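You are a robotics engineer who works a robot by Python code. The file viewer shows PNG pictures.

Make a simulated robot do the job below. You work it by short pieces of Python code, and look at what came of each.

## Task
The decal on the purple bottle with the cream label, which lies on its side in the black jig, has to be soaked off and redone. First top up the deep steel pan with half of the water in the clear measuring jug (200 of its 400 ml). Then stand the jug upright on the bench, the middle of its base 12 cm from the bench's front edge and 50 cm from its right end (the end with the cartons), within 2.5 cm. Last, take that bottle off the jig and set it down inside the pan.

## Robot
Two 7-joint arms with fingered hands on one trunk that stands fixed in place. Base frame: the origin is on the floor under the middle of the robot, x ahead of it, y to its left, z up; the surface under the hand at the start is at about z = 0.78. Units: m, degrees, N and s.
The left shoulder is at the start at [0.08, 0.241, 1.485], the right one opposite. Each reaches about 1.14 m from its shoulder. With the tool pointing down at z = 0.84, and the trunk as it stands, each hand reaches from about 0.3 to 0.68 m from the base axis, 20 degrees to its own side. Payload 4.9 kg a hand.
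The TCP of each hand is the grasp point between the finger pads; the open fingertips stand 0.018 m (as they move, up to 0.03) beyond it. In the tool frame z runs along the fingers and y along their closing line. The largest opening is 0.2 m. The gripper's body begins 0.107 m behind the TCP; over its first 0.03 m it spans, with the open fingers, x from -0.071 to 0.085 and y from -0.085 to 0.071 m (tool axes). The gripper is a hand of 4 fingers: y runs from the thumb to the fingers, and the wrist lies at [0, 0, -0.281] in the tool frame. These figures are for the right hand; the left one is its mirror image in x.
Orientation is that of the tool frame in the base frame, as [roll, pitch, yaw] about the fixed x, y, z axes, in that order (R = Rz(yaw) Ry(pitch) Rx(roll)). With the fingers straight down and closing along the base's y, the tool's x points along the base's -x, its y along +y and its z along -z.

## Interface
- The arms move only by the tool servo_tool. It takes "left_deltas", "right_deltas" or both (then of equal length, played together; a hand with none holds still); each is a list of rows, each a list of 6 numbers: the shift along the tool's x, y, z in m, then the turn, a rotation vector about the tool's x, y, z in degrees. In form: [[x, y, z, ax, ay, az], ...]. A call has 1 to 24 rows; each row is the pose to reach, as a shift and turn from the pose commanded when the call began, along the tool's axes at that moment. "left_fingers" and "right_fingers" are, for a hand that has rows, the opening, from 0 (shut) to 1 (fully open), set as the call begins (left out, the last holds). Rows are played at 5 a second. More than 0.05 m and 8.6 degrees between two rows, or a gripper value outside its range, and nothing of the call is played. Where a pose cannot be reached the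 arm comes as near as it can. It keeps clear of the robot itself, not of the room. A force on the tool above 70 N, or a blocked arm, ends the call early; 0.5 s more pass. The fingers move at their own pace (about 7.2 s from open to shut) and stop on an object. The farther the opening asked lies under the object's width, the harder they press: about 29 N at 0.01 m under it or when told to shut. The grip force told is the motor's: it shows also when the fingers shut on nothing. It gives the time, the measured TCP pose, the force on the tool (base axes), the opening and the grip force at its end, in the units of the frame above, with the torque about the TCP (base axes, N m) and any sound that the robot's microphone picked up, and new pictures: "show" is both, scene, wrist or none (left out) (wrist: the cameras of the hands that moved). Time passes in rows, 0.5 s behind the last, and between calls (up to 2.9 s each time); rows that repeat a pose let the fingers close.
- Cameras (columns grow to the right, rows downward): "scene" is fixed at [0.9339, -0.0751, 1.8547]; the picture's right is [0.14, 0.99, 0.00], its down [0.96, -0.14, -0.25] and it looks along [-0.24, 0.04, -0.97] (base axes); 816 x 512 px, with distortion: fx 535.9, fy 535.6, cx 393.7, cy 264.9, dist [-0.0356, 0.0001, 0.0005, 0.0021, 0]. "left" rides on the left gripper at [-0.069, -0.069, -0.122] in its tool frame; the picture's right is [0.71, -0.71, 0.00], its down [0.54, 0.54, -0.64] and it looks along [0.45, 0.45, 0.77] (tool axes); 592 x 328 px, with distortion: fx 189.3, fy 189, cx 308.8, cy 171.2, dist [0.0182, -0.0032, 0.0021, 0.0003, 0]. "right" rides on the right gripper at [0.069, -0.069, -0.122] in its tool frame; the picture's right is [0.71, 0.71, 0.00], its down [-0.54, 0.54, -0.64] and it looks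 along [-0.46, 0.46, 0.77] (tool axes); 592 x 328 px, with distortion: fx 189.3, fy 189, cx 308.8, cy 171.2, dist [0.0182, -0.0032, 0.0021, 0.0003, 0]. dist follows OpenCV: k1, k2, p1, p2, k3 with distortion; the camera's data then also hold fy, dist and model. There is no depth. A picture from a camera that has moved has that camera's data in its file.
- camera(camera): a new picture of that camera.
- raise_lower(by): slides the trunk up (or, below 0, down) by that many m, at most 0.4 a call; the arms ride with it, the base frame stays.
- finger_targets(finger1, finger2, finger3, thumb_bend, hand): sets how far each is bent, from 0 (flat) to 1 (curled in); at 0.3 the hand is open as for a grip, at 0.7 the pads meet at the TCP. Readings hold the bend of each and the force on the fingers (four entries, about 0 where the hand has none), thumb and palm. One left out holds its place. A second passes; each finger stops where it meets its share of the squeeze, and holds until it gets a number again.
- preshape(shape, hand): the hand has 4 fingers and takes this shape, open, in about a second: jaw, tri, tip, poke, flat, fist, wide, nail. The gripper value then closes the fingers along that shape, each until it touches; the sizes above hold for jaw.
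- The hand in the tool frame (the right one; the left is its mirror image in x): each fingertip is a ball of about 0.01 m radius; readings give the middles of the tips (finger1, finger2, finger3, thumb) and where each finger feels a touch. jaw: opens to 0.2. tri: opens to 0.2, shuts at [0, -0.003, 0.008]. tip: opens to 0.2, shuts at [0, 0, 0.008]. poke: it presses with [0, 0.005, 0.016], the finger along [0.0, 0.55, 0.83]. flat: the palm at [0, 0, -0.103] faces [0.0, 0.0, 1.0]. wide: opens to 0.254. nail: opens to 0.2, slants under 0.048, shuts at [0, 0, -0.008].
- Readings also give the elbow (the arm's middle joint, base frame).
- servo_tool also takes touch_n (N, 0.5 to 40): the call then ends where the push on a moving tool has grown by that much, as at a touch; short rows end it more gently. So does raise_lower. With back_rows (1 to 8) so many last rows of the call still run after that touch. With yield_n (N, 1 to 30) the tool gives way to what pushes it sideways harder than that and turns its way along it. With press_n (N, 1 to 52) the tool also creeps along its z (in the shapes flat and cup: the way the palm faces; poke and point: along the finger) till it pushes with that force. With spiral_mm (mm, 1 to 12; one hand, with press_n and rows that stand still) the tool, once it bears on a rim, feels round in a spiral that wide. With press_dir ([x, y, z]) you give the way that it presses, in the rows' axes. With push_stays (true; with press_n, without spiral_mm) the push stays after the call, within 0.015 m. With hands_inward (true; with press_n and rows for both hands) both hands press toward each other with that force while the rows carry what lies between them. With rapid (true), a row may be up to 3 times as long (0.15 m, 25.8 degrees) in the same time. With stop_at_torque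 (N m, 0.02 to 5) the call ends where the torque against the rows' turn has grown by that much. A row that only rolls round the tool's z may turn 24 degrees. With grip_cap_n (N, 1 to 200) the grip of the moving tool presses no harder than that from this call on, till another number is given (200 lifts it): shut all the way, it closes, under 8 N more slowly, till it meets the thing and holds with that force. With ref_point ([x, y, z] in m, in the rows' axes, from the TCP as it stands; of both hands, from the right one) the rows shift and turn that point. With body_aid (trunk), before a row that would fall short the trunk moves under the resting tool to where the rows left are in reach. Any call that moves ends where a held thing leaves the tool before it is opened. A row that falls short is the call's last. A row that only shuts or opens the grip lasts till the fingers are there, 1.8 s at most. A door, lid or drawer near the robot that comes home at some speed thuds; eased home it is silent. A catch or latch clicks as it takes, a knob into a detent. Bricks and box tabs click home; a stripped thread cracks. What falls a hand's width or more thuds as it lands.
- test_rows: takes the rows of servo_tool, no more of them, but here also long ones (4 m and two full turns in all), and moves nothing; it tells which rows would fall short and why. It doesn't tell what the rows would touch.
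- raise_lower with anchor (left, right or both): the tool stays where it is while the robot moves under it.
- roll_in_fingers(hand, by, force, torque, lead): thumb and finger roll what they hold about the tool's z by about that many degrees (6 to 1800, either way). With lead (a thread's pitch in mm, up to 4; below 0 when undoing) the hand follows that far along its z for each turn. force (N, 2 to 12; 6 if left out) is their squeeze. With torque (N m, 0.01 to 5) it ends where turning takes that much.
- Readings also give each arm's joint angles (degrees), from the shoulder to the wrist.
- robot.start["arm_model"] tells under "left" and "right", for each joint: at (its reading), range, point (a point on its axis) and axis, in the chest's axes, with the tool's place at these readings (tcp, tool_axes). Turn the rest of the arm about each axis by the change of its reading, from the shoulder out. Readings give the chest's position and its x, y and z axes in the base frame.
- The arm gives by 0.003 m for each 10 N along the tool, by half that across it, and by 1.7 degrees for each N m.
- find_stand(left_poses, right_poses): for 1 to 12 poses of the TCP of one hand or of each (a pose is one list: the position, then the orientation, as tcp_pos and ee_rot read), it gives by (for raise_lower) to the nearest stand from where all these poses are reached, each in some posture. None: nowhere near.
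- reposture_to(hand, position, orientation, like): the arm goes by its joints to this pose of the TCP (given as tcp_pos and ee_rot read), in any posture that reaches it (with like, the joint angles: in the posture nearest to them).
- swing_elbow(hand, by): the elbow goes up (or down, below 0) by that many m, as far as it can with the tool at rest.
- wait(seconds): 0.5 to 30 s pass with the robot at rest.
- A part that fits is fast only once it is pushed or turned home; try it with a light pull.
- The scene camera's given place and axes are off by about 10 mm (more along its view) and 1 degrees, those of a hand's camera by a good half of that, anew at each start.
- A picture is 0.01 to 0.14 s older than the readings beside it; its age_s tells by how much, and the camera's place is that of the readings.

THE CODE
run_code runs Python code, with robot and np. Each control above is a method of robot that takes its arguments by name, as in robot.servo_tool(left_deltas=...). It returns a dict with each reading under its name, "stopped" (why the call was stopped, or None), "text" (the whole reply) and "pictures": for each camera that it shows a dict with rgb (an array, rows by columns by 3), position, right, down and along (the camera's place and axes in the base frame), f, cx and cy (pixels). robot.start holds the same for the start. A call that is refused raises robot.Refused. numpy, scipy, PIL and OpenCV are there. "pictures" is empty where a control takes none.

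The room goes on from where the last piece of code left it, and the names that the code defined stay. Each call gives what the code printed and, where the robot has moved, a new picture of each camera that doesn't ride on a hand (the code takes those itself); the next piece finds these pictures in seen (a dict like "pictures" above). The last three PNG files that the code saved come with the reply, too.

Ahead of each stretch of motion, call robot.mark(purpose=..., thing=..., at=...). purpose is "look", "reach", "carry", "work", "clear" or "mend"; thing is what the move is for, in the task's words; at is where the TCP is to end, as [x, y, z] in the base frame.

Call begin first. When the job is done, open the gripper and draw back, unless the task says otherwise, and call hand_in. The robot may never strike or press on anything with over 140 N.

Request:
begin()

```text
The code runs in /workdir/runs/start0.
time_s: 0.0
left_tcp_pos: [0.4497, 0.2133, 1.0972]
left_ee_rot: [179.9, -0.2, -179.9]
left_contact_force: [0.1, 0.0, 0.1]
left_wrist_torque: [0.01, -0.01, -0.02]
left_width: 0.2002
left_grasp_force: 0.1
left_shape: jaw
left_bend: [0.3, 0.3, 0.3, 0.3]
left_finger forces: [0.0, 0.0, 0.0, 0.1, 0.0, 0.0]
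left_fingertips: [[-0.11, -0.0005, 0.0076], [0.0001, 0.1098, 0.0076], [0.11, -0.0002, 0.0075], [-0.0004, -0.1103, 0.0088]]
left_joint angles: [106.1, -54.2, -88.1, 139.1, -63.4, -115.1, 30.2]
left_elbow: [0.2217, -0.0959, 1.224]
right_tcp_pos: [0.6837, -0.3965, 1.1266]
right_ee_rot: [180.0, 0.0, -180.0]
right_contact_force: [0.7, -0.3, 0.0]
right_wrist_torque: [0.01, 0.0, 0.01]
right_width: 0.1999
right_grasp_force: 0.1
right_shape: jaw
right_bend: [0.3, 0.3, 0.3, 0.3]
right_finger forces: [0.1, 0.1, 0.0, 0.0, 0.1, 0.0]
right_fingertips: [[0.1096, 0.0002, 0.0076], [0.0005, 0.1085, 0.0079], [-0.1085, -0.0004, 0.0082], [0.0002, -0.1104, 0.0086]]
right_joint angles: [56.2, 56.5, -65.1, 99.0, 56.9, -115.5, -62.6]
right_elbow: [0.3256, -0.5353, 1.2512]
trunk travel left (down, up): [-0.502, 0.338]
chest position: [0.0044, -0.0034, 1.4852]
chest axes: [[1.0, -0.0002, -0.0038], [0.0002, 1.0, 0.0023], [0.0038, -0.0023, 1.0]]
at 0 s; pictures: scene
```

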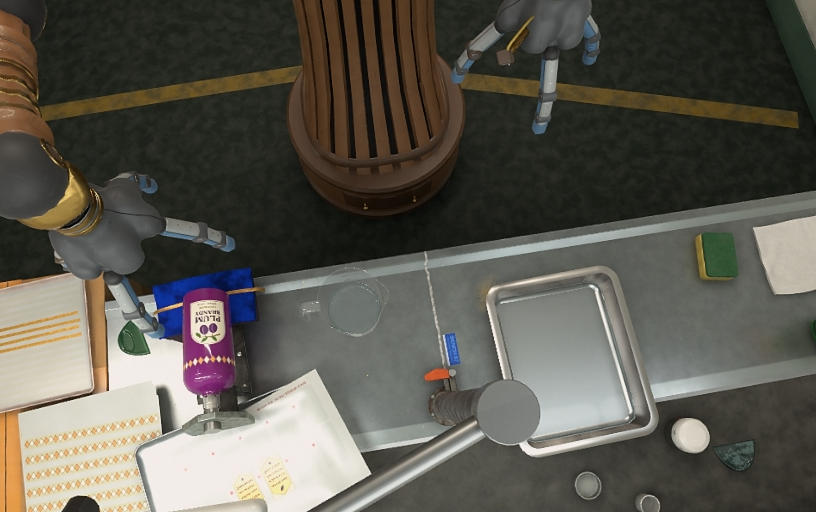

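```python
import numpy as np, cv2, json
from PIL import Image
print(robot.start.keys())
print(robot.start['arm_model'])
s=robot.start['pictures']['scene']
print({k:v for k,v in s.items() if k!='rgb'})
def save(p,name,scale=2,crop=None):
    im=p['rgb'] if isinstance(p,dict) else p
    if crop: im=im[crop[1]:crop[3],crop[0]:crop[2]]
    im=cv2.resize(np.ascontiguousarray(im),None,fx=scale,fy=scale,interpolation=cv2.INTER_CUBIC)
    Image.fromarray(im).save(name)
save(s,'scene.png',2)
l=robot.camera(camera='left'); r=robot.camera(camera='right')
print(l['text']); 
L0=l['pictures']['left']; R0=r['pictures']['right']
save(L0,'l.png',2.5); save(R0,'r.png',2.5)
print({k:v for k,v in L0.items() if k!='rgb'})
```

```text
dict_keys(['stopped', 'text', 'time_s', 'left_tcp_pos', 'left_ee_rot', 'left_contact_force', 'left_wrist_torque', 'left_width', 'left_grasp_force', 'left_shape', 'left_bend', 'left_finger forces', 'left_fingertips', 'left_joint angles', 'left_elbow', 'right_tcp_pos', 'right_ee_rot', 'right_contact_force', 'right_wrist_torque', 'right_width', 'right_grasp_force', 'right_shape', 'right_bend', 'right_finger forces', 'right_fingertips', 'right_joint angles', 'right_elbow', 'trunk travel left (down, up)', 'chest position', 'chest axes', 'pictures', 'arm_model'])
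{'left': {'at': [106.09, -54.22, -88.12, 139.1, -63.38, -115.1, 30.23], 'range': [[-107.0, 107.0], [-66.0, 124.0], [-147.0, 147.0], [2.0, 147.0], [-164.0, 164.0], [-115.0, 115.0], [-172.0, 172.0]], 'point': [[0.0739, 0.2445, 0.1102], [0.0743, 0.2443, -0.0001], [0.1048, 0.1395, -0.0782], [0.2154, -0.0926, -0.2614], [0.3114, -0.001, -0.2219], [0.4387, 0.2189, -0.1027], [0.4392, 0.2187, -0.1727]], 'axis': [[-0.0038, 0.0023, 1.0], [0.9608, 0.2772, 0.003], [-0.2271, 0.7808, 0.5821], [0.1905, -0.5506, 0.8128], [-0.4536, -0.7836, -0.4245], [0.8637, -0.504, 0.0074], [-0.0066, 0.0035, 1.0]], 'slides': [False, False, False, False, False, False, False], 'tcp': [0.4406, 0.2179, -0.3834], 'tool_axes': [[-1.0, 0.0006, -0.0066], [0.0006, 1.0, -0.0035], [0.0066, -0.0035, -1.0]]}, 'right': {'at': [56.23, 56.54, -65.13, 98.96, 56.92, -115.52, -62.6], 'range': [[-107.0, 107.0], [-66.0, 124.0], [-147.0, 147.0], [2.0, 147.0], [-164.0, 164.0], [-115.0, 115.0], [-172.0, 172.0]], 'point': [[0.0739, -0.2373, 0.1113], [0.0743, -0.2376, 0.001], [0.1368, -0.3308, -0.0726], [0.3191, -0.5354, -0.2295], [0.4494, -0.5067, -0.1922], [0.6735, -0.3898, -0.0702], [0.6739, -0.39, -0.1402]], 'axis': [[0.0038, -0.0023, -1.0], [-0.8313, -0.5558, -0.0019], [0.4658, -0.6947, -0.5481], [-0.0745, -0.6479, 0.7581], [0.7985, 0.4167, 0.4346], [0.4599, -0.8879, 0.0063], [0.0066, -0.0037, -1.0]], 'slides': [False, False, False, False, False, False, False], 'tcp': [0.6753, -0.3908, -0.3509], 'tool_axes': [[-1.0, 0.0003, -0.0066], [0.0003, 1.0, -0.0037], [0.0066, -0.0037, -1.0]]}}
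{'position': array([ 0.9339, -0.0751,  1.8547]), 'right': array([0.145 , 0.9894, 0.    ]), 'down': array([ 0.9588, -0.1405, -0.247 ]), 'along': array([-0.2444,  0.0358, -0.969 ]), 'f': 535.9, 'cx': 393.7, 'cy': 264.9, 'fy': 535.6, 'dist': array([-0.0356,  0.0001,  0.0005,  0.0021,  0.    ]), 'model': 'radial', 'age_s': 0.085}
taken
{'position': array([0.5179, 0.145 , 1.22  ]), 'right': array([-0.7086, -0.7056, -0.    ]), 'down': array([-0.5402,  0.5424,  0.6434]), 'along': array([-0.4541,  0.4559, -0.7656]), 'f': 189.3, 'cx': 308.8, 'cy': 171.2, 'fy': 189.0, 'dist': array([ 0.0182, -0.0032,  0.0021,  0.0003,  0.    ]), 'model': 'radial', 'age_s': 0.033}
at 0 s; pictures: scene.png, l.png, r.png
```

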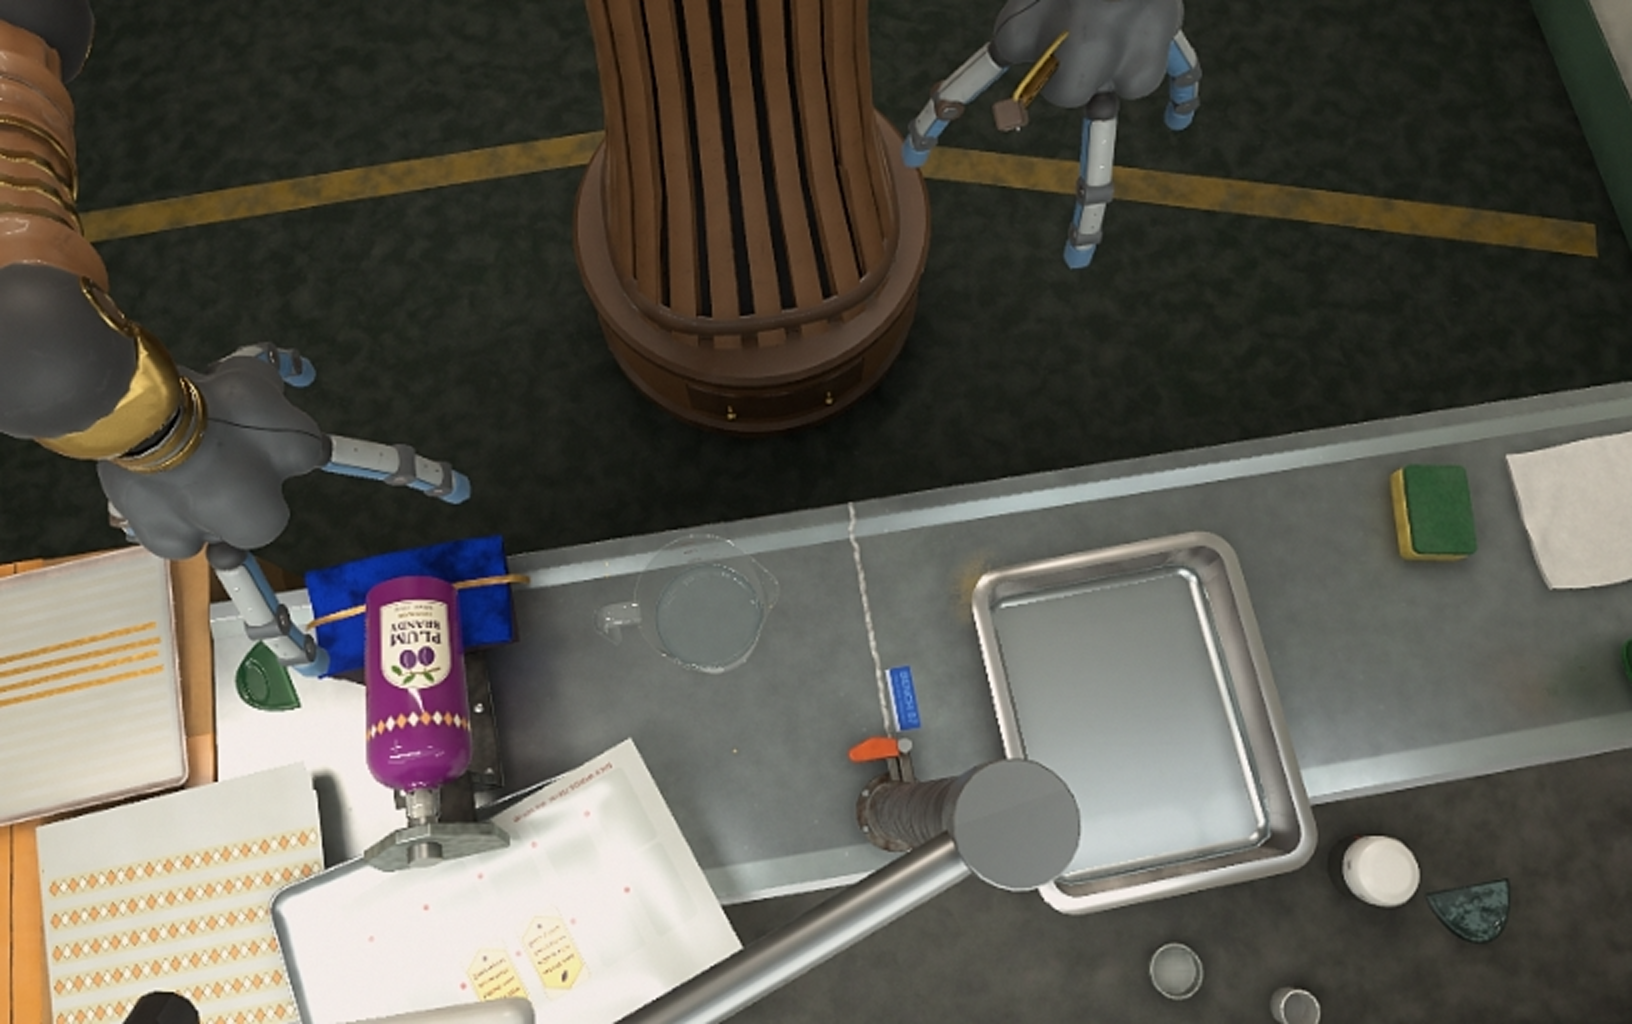

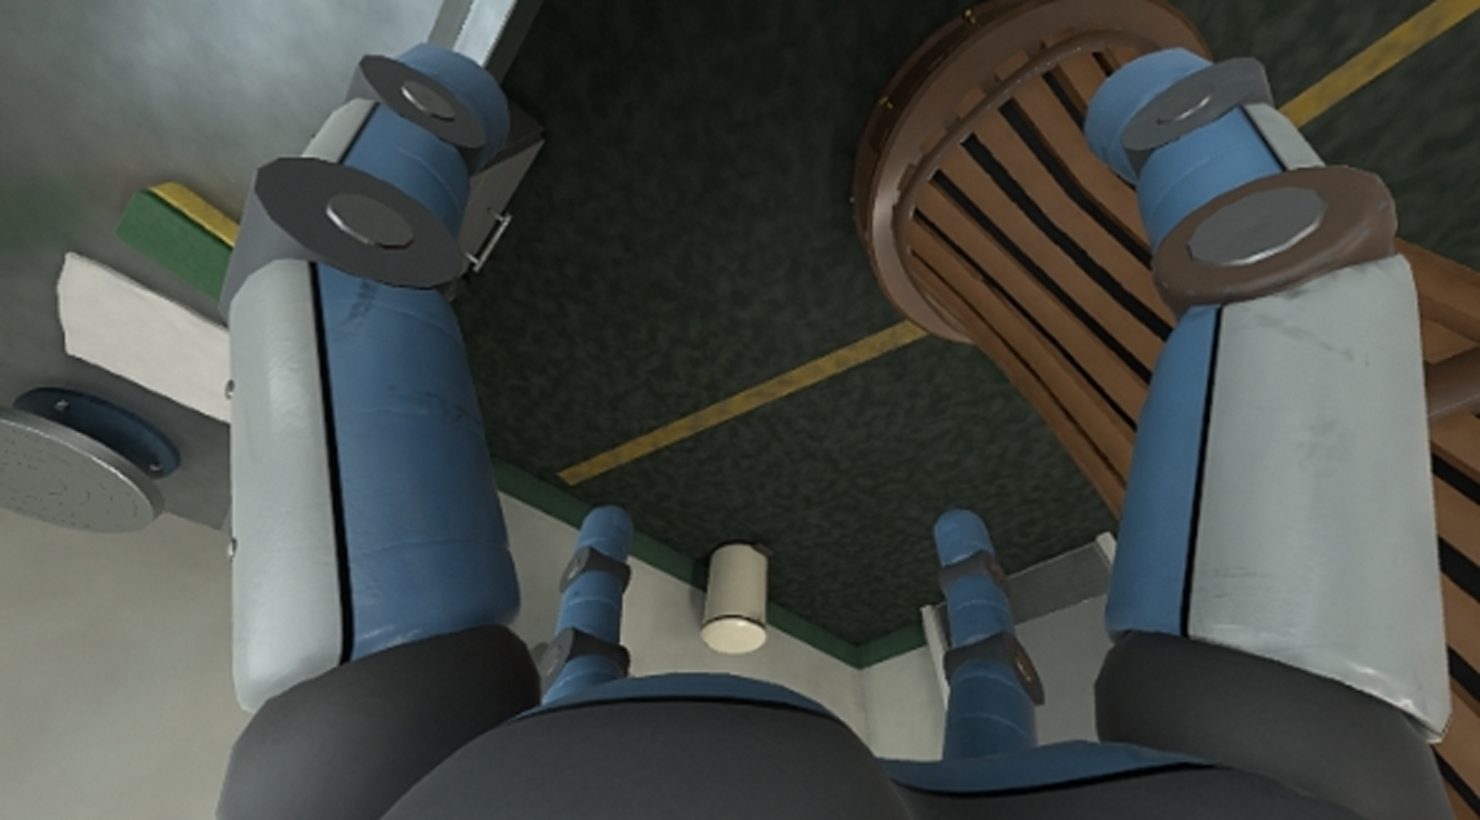

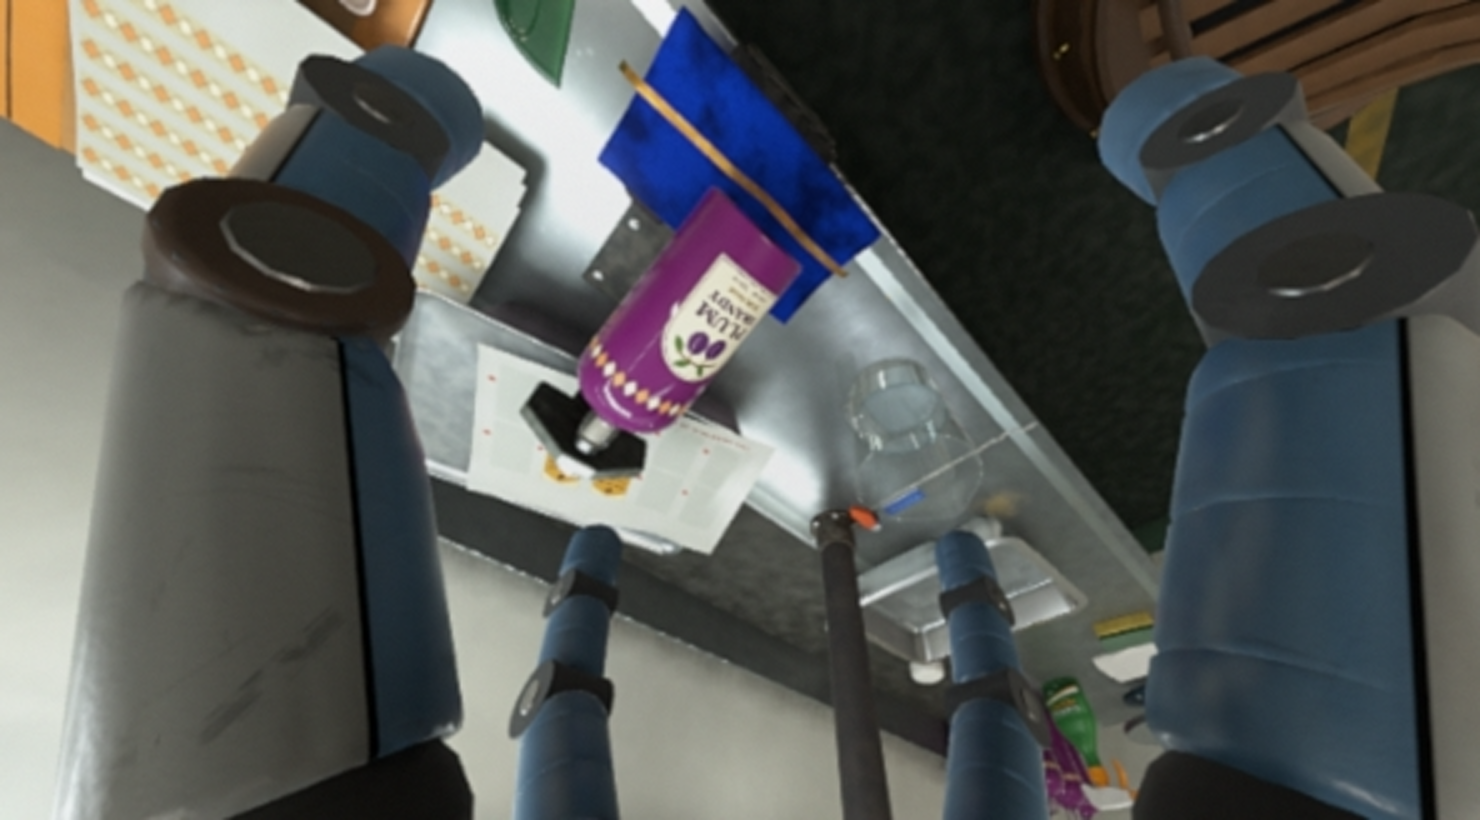

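```python
from scipy.spatial.transform import Rotation as Rot
def ray(p,u,v):
    K=np.array([[p['f'],0,p['cx']],[0,p.get('fy',p['f']),p['cy']],[0,0,1]])
    x=cv2.undistortPointsIter(np.array([[[u,v]]],float),K,np.array(p['dist'],float),None,None,(3,100,1e-9))[0,0]
    d=x[0]*np.array(p['right'])+x[1]*np.array(p['down'])+np.array(p['along'])
    return np.array(p['position']),d/np.linalg.norm(d)
def onz(p,u,v,z):
    o,d=ray(p,u,v); return o+d*(z-o[2])/d[2]
def proj(p,X):
    X=np.atleast_2d(X)-np.array(p['position'])
    c=np.stack([X@np.array(p['right']),X@np.array(p['down']),X@np.array(p['along'])],1)
    K=np.array([[p['f'],0,p['cx']],[0,p.get('fy',p['f']),p['cy']],[0,0,1]])
    return cv2.projectPoints(c,np.zeros(3),np.zeros(3),K,np.array(p['dist'],float))[0][:,0]
def tri(*obs):
    A=np.zeros((3,3));b=np.zeros(3);rs=[]
    for p,u,v in obs:
        o,d=ray(p,u,v);M=np.eye(3)-np.outer(d,d);A+=M;b+=M@o;rs.append((o,M))
    X=np.linalg.solve(A,b)
    return X,[round(float(np.linalg.norm(M@(X-o))),4) for o,M in rs]
np.set_printoptions(precision=4,suppress=True,linewidth=150)
def avg(cam,n=8):
    ps=[robot.camera(camera=cam)['pictures'][cam] for i in range(n)]
    p=dict(ps[-1]); p['rgb']=np.mean([q['rgb'] for q in ps],0).round().astype(np.uint8); return p
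S0=avg('scene');R0=avg('right');L0=avg('left')
print(np.abs(S0['rgb'].astype(int)-s['rgb']).mean())
save(S0,'a.png',8,(280,240,480,380))
save(S0,'b.png',6,(100,250,320,460))
save(R0,'c.png',8,(310,120,460,280))
print(robot.wait.__doc__)
```

```text
0.6070979498570261
None
at 0 s; pictures: a.png, b.png, c.png
```

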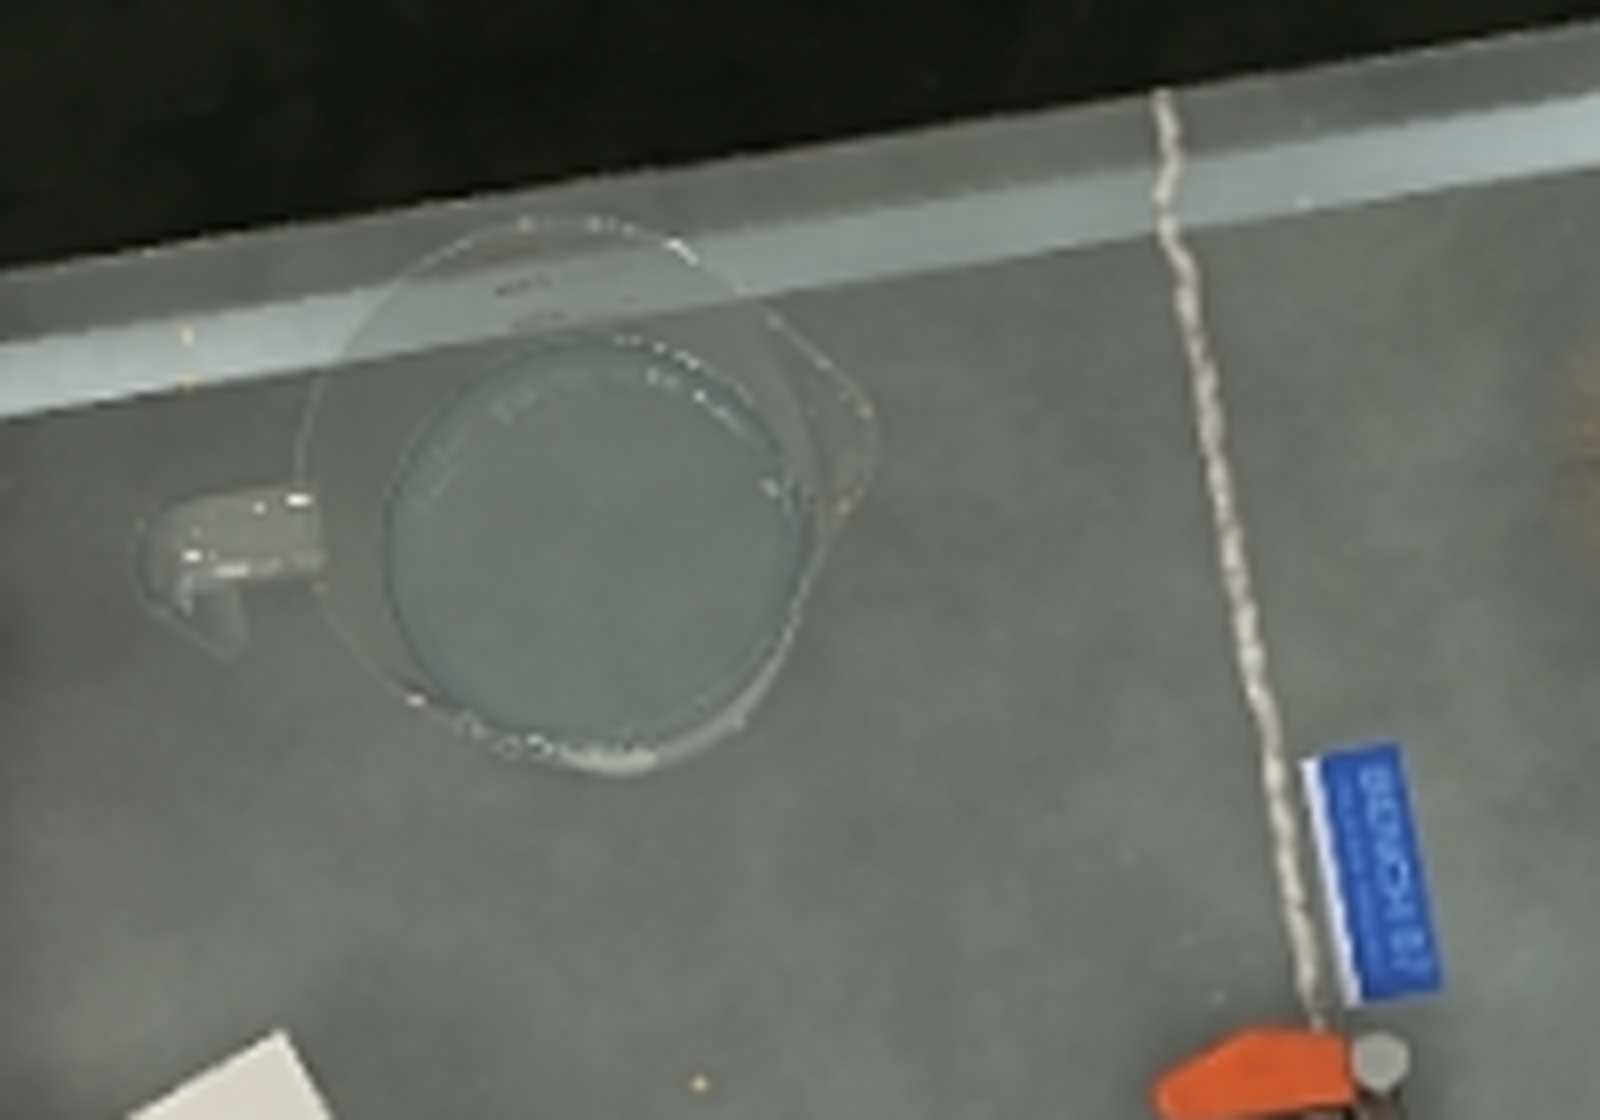

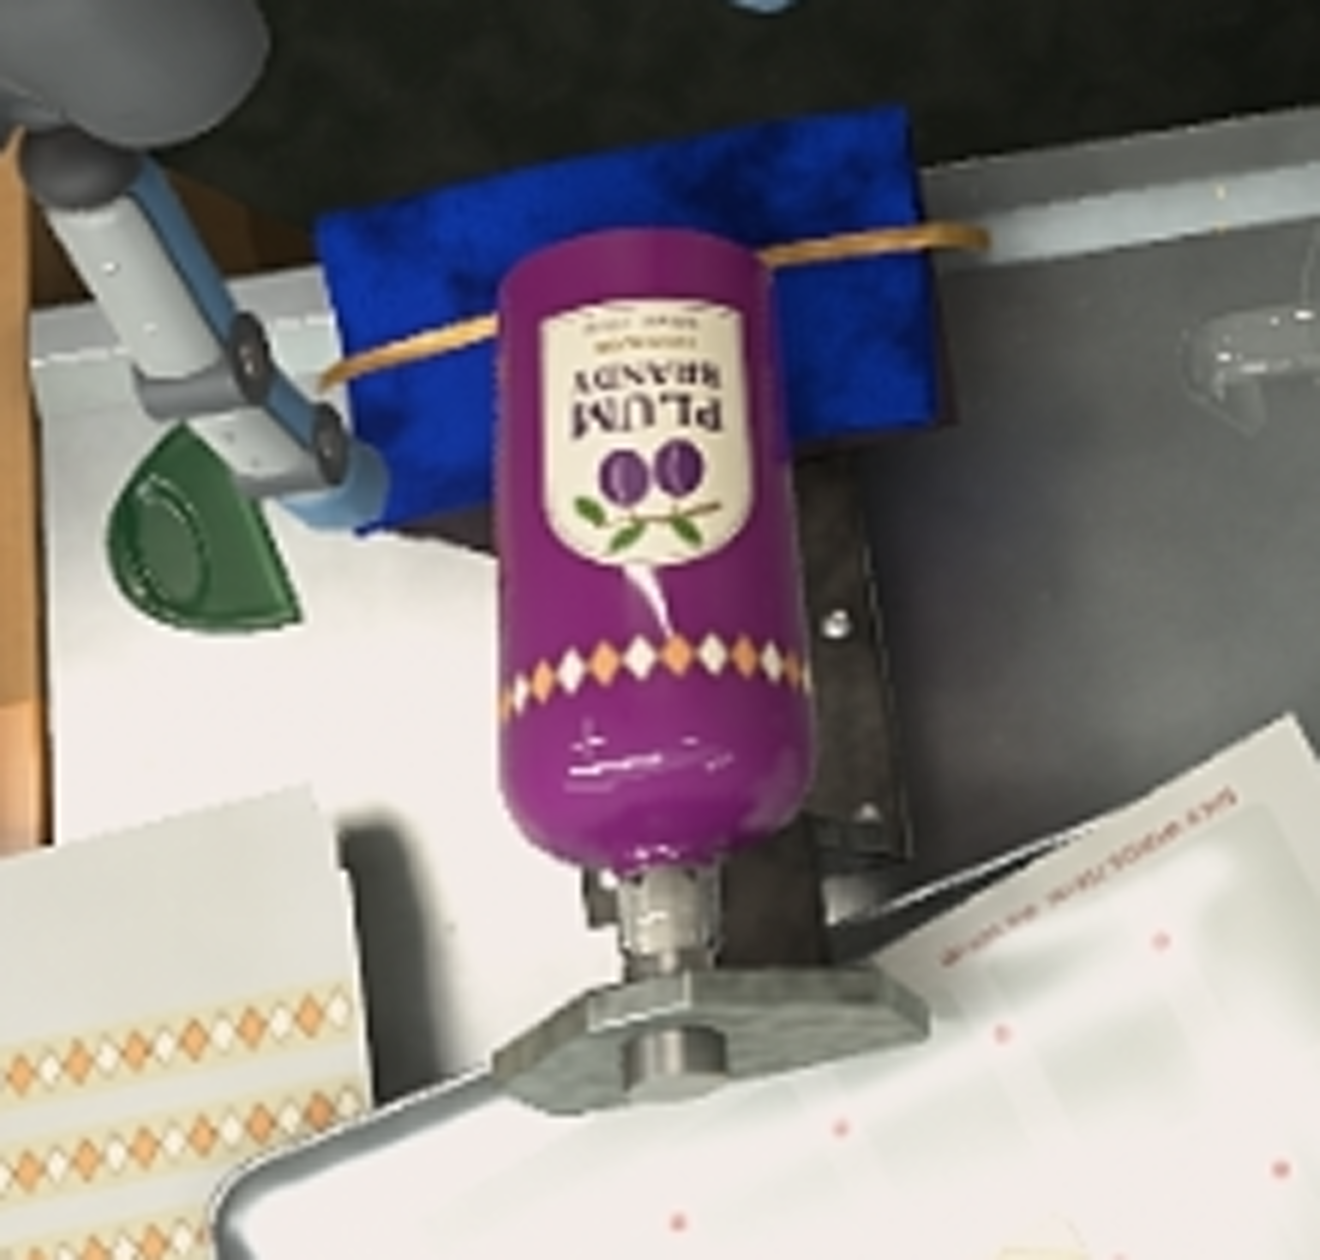

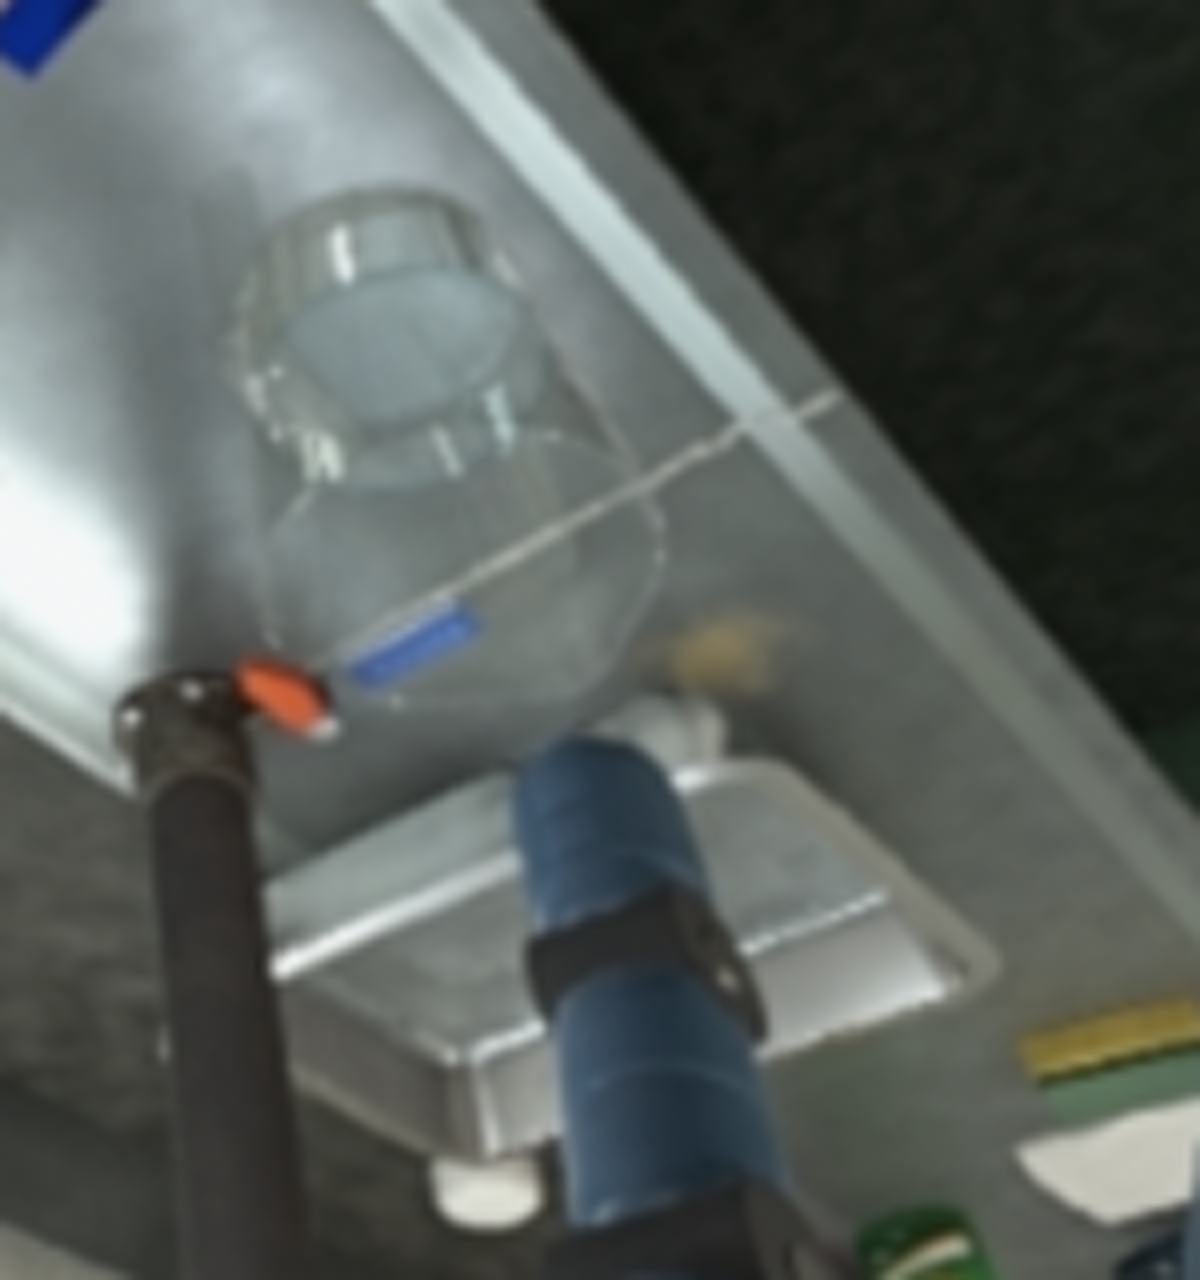

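```python
def px(X,Y,s,c=(0,0)): return ((X+.5)/s-.5+c[0],(Y+.5)/s-.5+c[1])
A=lambda X,Y:(S0,*px(X,Y,8,(280,240)))
B=lambda X,Y:(S0,*px(X,Y,6,(100,250)))
C=lambda X,Y:(R0,*px(X,Y,8,(310,120)))
Rr=lambda X,Y:(R0,*px(X,Y,2.5))
Ll=lambda X,Y:(L0,*px(X,Y,2.5))
Ss=lambda X,Y:(S0,*px(X,Y,2))
for n,o in dict(seam_edge=(A(1160,90),C(838,393)),seam_foot=(A(1170,232),C(745,430)),label=(A(1380,872),C(418,645)),knob=(A(1380,1058),C(325,725)),
 paper=(B(1288,715),Rr(772,448)),shard=(B(298,622),Rr(558,86)),cloth1=(B(905,105),Rr(880,237)),cloth2=(B(937,420),Rr(783,322)),cloth3=(B(318,215),Rr(684,7)),cloth4=(B(358,535),Rr(599,158)),
 plum=(B(652,472),Rr(706,346)),spongeL=(Ss(1476,552),Ll(118,232)),towel=(Ss(1550,588),Ll(68,253)),towelR=(Ss(1550,588),C(1018,1152)),pot=(Ss(1383,872),C(487,1200))).items():
    print(n,*tri(*o))
def pose(res,h):
    return np.array(res[h+'_tcp_pos']),Rot.from_euler('xyz',res[h+'_ee_rot'],degrees=True).as_matrix()
im=cv2.resize(S0['rgb'],None,fx=2,fy=2,interpolation=cv2.INTER_CUBIC)
for h in ['left','right']:
    p,R=pose(robot.start,h)
    for t in robot.start[h+'_fingertips']:
        uv=proj(S0,p+R@np.array(t))[0]; print(h,uv)
        cv2.circle(im,tuple(((uv+.5)*2-.5).round().astype(int)),3,(255,0,0),-1)
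Image.fromarray(im).save('a.png')
save(R0,'b.png',6,(140,0,380,240))
save(S0,'c.png',6,(420,240,700,480))
```

```text
seam_edge [0.6465 0.031  0.7937] [0.0007, 0.0007]
seam_foot [0.6822 0.0283 0.7888] [0.0, 0.0]
label [0.8516 0.0535 0.781 ] [0.0019, 0.0019]
knob [0.899  0.0415 0.8073] [0.0038, 0.0038]
paper [ 0.8596 -0.2131  0.8645] [0.0044, 0.0044]
shard [ 0.7686 -0.5647  0.747 ] [0.0026, 0.0026]
cloth1 [ 0.6444 -0.312   0.8546] [0.0015, 0.0015]
cloth2 [ 0.7503 -0.3118  0.8548] [0.0015, 0.0015]
cloth3 [ 0.6476 -0.5128  0.8318] [0.0009, 0.0009]
cloth4 [ 0.758  -0.5022  0.8416] [0.002, 0.002]
plum [ 0.7707 -0.3726  0.9473] [0.0019, 0.0019]
spongeL [0.8015 0.627  0.819 ] [0.0142, 0.0142]
towel [0.8463 0.7075 0.7967] [0.0142, 0.0142]
towelR [0.8485 0.7162 0.7998] [0.0093, 0.0093]
pot [1.0831 0.4464 0.8418] [0.0094, 0.0094]
left [539.8929 131.9925]
left [590.7958  63.5462]
left [511.7629  15.5329]
left [459.1073  80.8867]
right [145.4863 185.668 ]
right [222.0924 245.0085]
right [149.8025 330.6325]
right [ 72.2652 266.7688]
at 0 s; pictures: a.png, b.png, c.png
```

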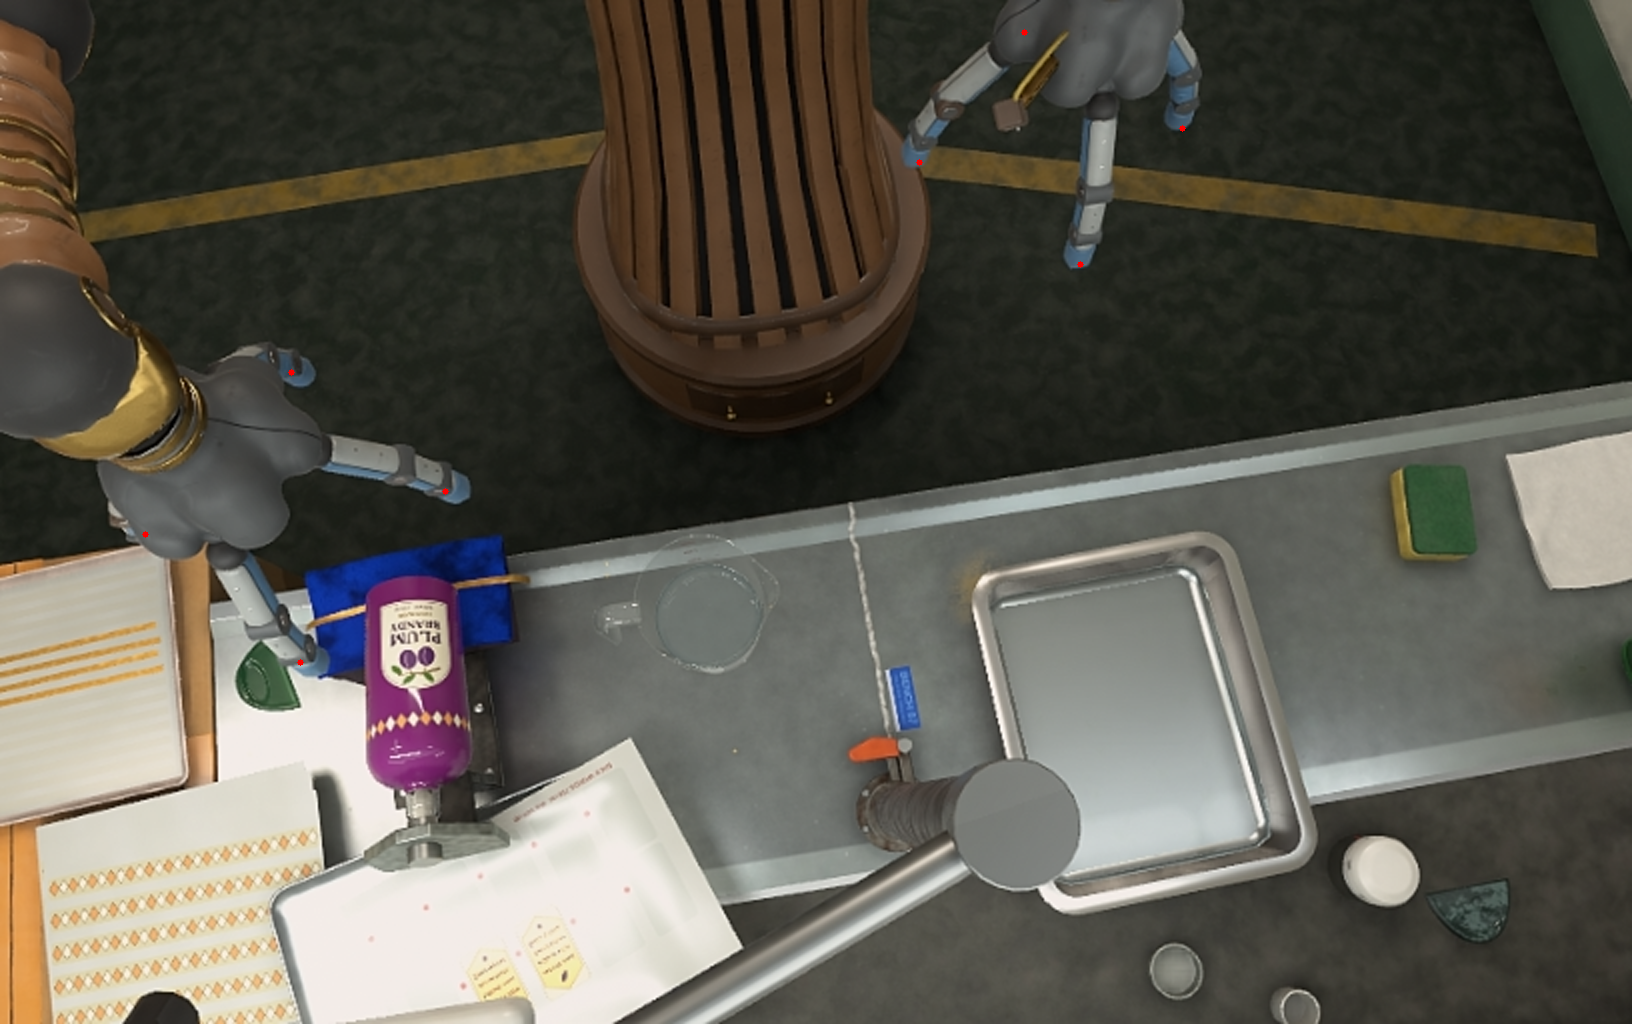

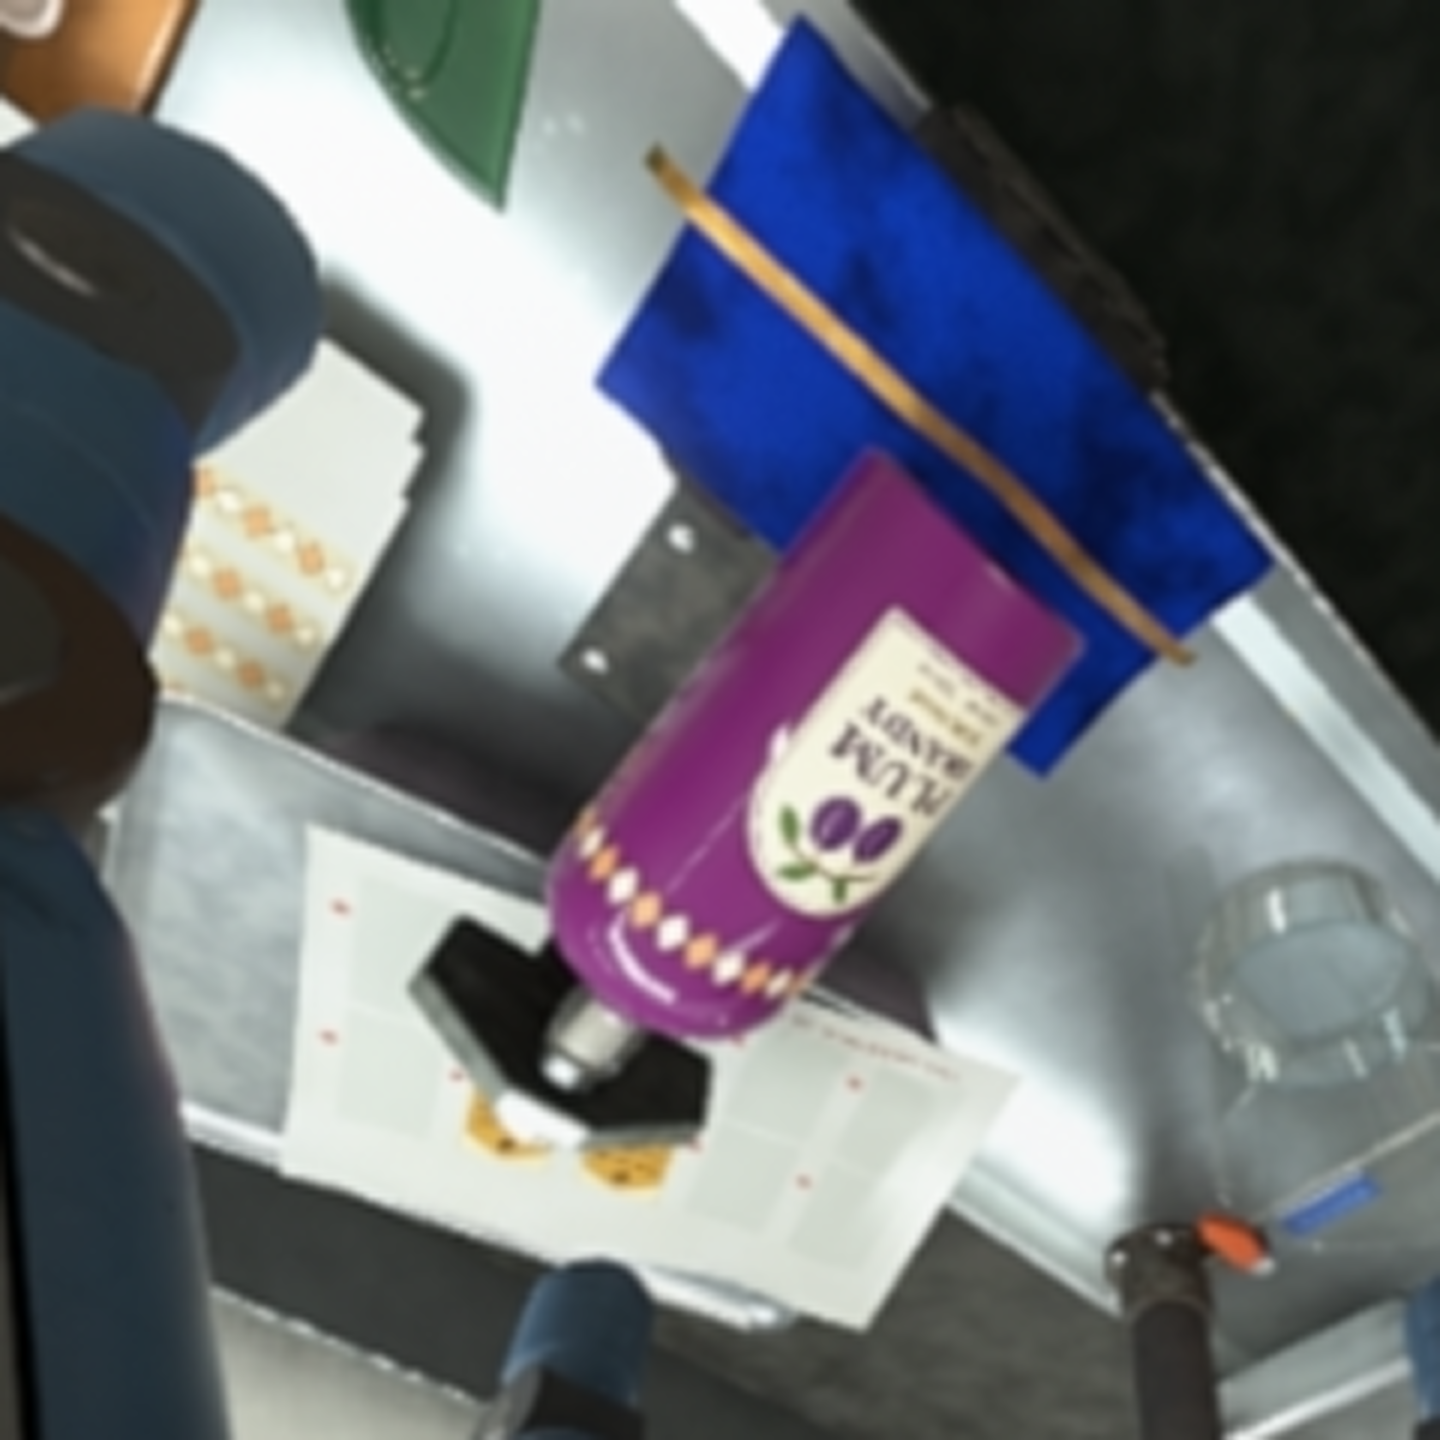

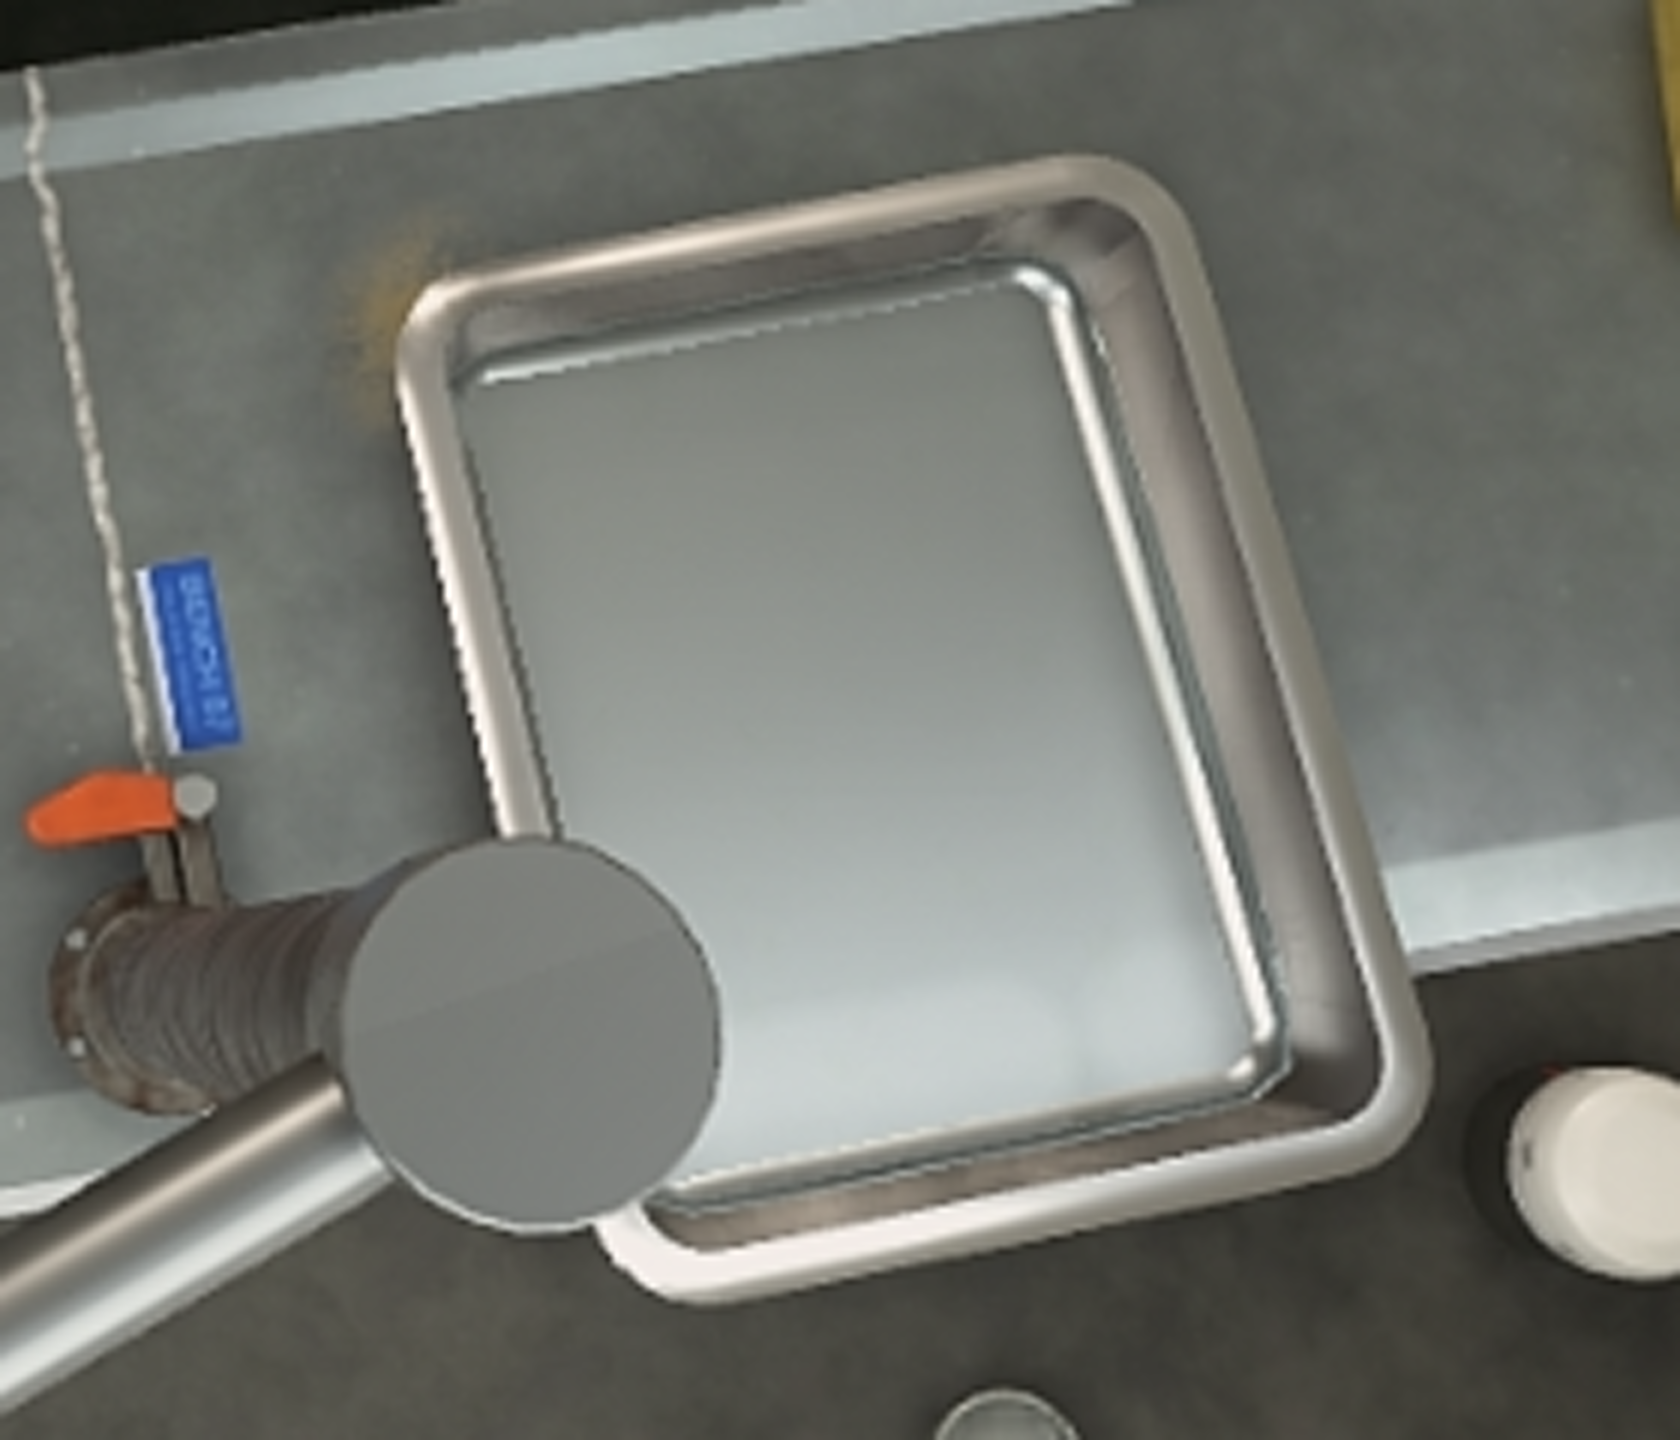

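```python
for z in (0.77,0.78,0.79):
    print('z',z)
    for n,o in dict(corner=B(30,312),end2=B(55,840),edge1=B(1310,108),edge2=A(1160,90),edge3=Ss(1630,383),jugwater=A(597,545),post=Ss(893,815)).items(): print('  ',n,onz(*o,z))
save(S0,'a.png',7,(0,240,180,460))
def tips_crop(p,res,name,s=12,w=22):
    T=[]
    for h in ['left','right']:
        P,R=pose(res,h);row=[]
        for t in res[h+'_fingertips']:
            uv=proj(p,P+R@np.array(t))[0]; c=np.round(uv).astype(int)
            big=cv2.copyMakeBorder(p['rgb'],300,300,300,300,cv2.BORDER_CONSTANT)
            c=np.clip(c,-250,[1060,760])
            im=cv2.resize(big[300+c[1]-w:300+c[1]+w,300+c[0]-w:300+c[0]+w],None,fx=s,fy=s,interpolation=cv2.INTER_CUBIC)
            q=((uv-(c-w)+.5)*s-.5)
            d=(P+R@np.array(t)-p['position'])@p['along']
            cv2.circle(im,tuple(q.round().astype(int)),int(0.01/d*p['f']*s),(255,0,0),1); print(h,c-w)
            row.append(im)
        T.append(np.hstack(row))
    Image.fromarray(np.vstack(T)).save(name)
tips_crop(S0,robot.start,'b.png',10,20)
im=cv2.resize(R0['rgb'],None,fx=2.5,fy=2.5,interpolation=cv2.INTER_CUBIC);im2=cv2.resize(L0['rgb'],None,fx=2.5,fy=2.5,interpolation=cv2.INTER_CUBIC)
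sph=np.random.randn(3000,3);sph/=np.linalg.norm(sph,axis=1)[:,None]
for h,p,i in (('right',R0,im),('left',L0,im2)):
    P,R=pose(robot.start,h)
    for t in robot.start[h+'_fingertips']:
        uv=proj(p,P+R@np.array(t)+0.01*sph)
        cv2.polylines(i,[cv2.convexHull(((uv+.5)*2.5-.5).round().astype(np.int32))],True,(255,0,0),1)
Image.fromarray(np.vstack([im,im2])).save('c.png')
```

```text
z 0.77
   corner [ 0.6508 -0.642   0.77  ]
   end2 [ 0.8321 -0.6367  0.77  ]
   edge1 [ 0.6431 -0.1925  0.77  ]
   edge2 [0.6395 0.0336 0.77  ]
   edge3 [0.6283 0.909  0.77  ]
   jugwater [ 0.7381 -0.1283  0.77  ]
   post [0.9603 0.025  0.77  ]
z 0.78
   corner [ 0.6534 -0.6368  0.78  ]
   end2 [ 0.833  -0.6315  0.78  ]
   edge1 [ 0.6458 -0.1915  0.78  ]
   edge2 [0.6422 0.0326 0.78  ]
   edge3 [0.6311 0.8999 0.78  ]
   jugwater [ 0.7399 -0.1278  0.78  ]
   post [0.96  0.024 0.78 ]
z 0.79
   corner [ 0.656  -0.6316  0.79  ]
   end2 [ 0.8339 -0.6263  0.79  ]
   edge1 [ 0.6484 -0.1904  0.79  ]
   edge2 [0.6449 0.0316 0.79  ]
   edge3 [0.6339 0.8908 0.79  ]
   jugwater [ 0.7417 -0.1273  0.79  ]
   post [0.9598 0.0231 0.79  ]
left [520 112]
left [571  44]
left [492  -4]
left [439  61]
right [125 166]
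right [202 225]
right [130 311]
right [ 52 247]
at 0 s; pictures: a.png, b.png, c.png
```

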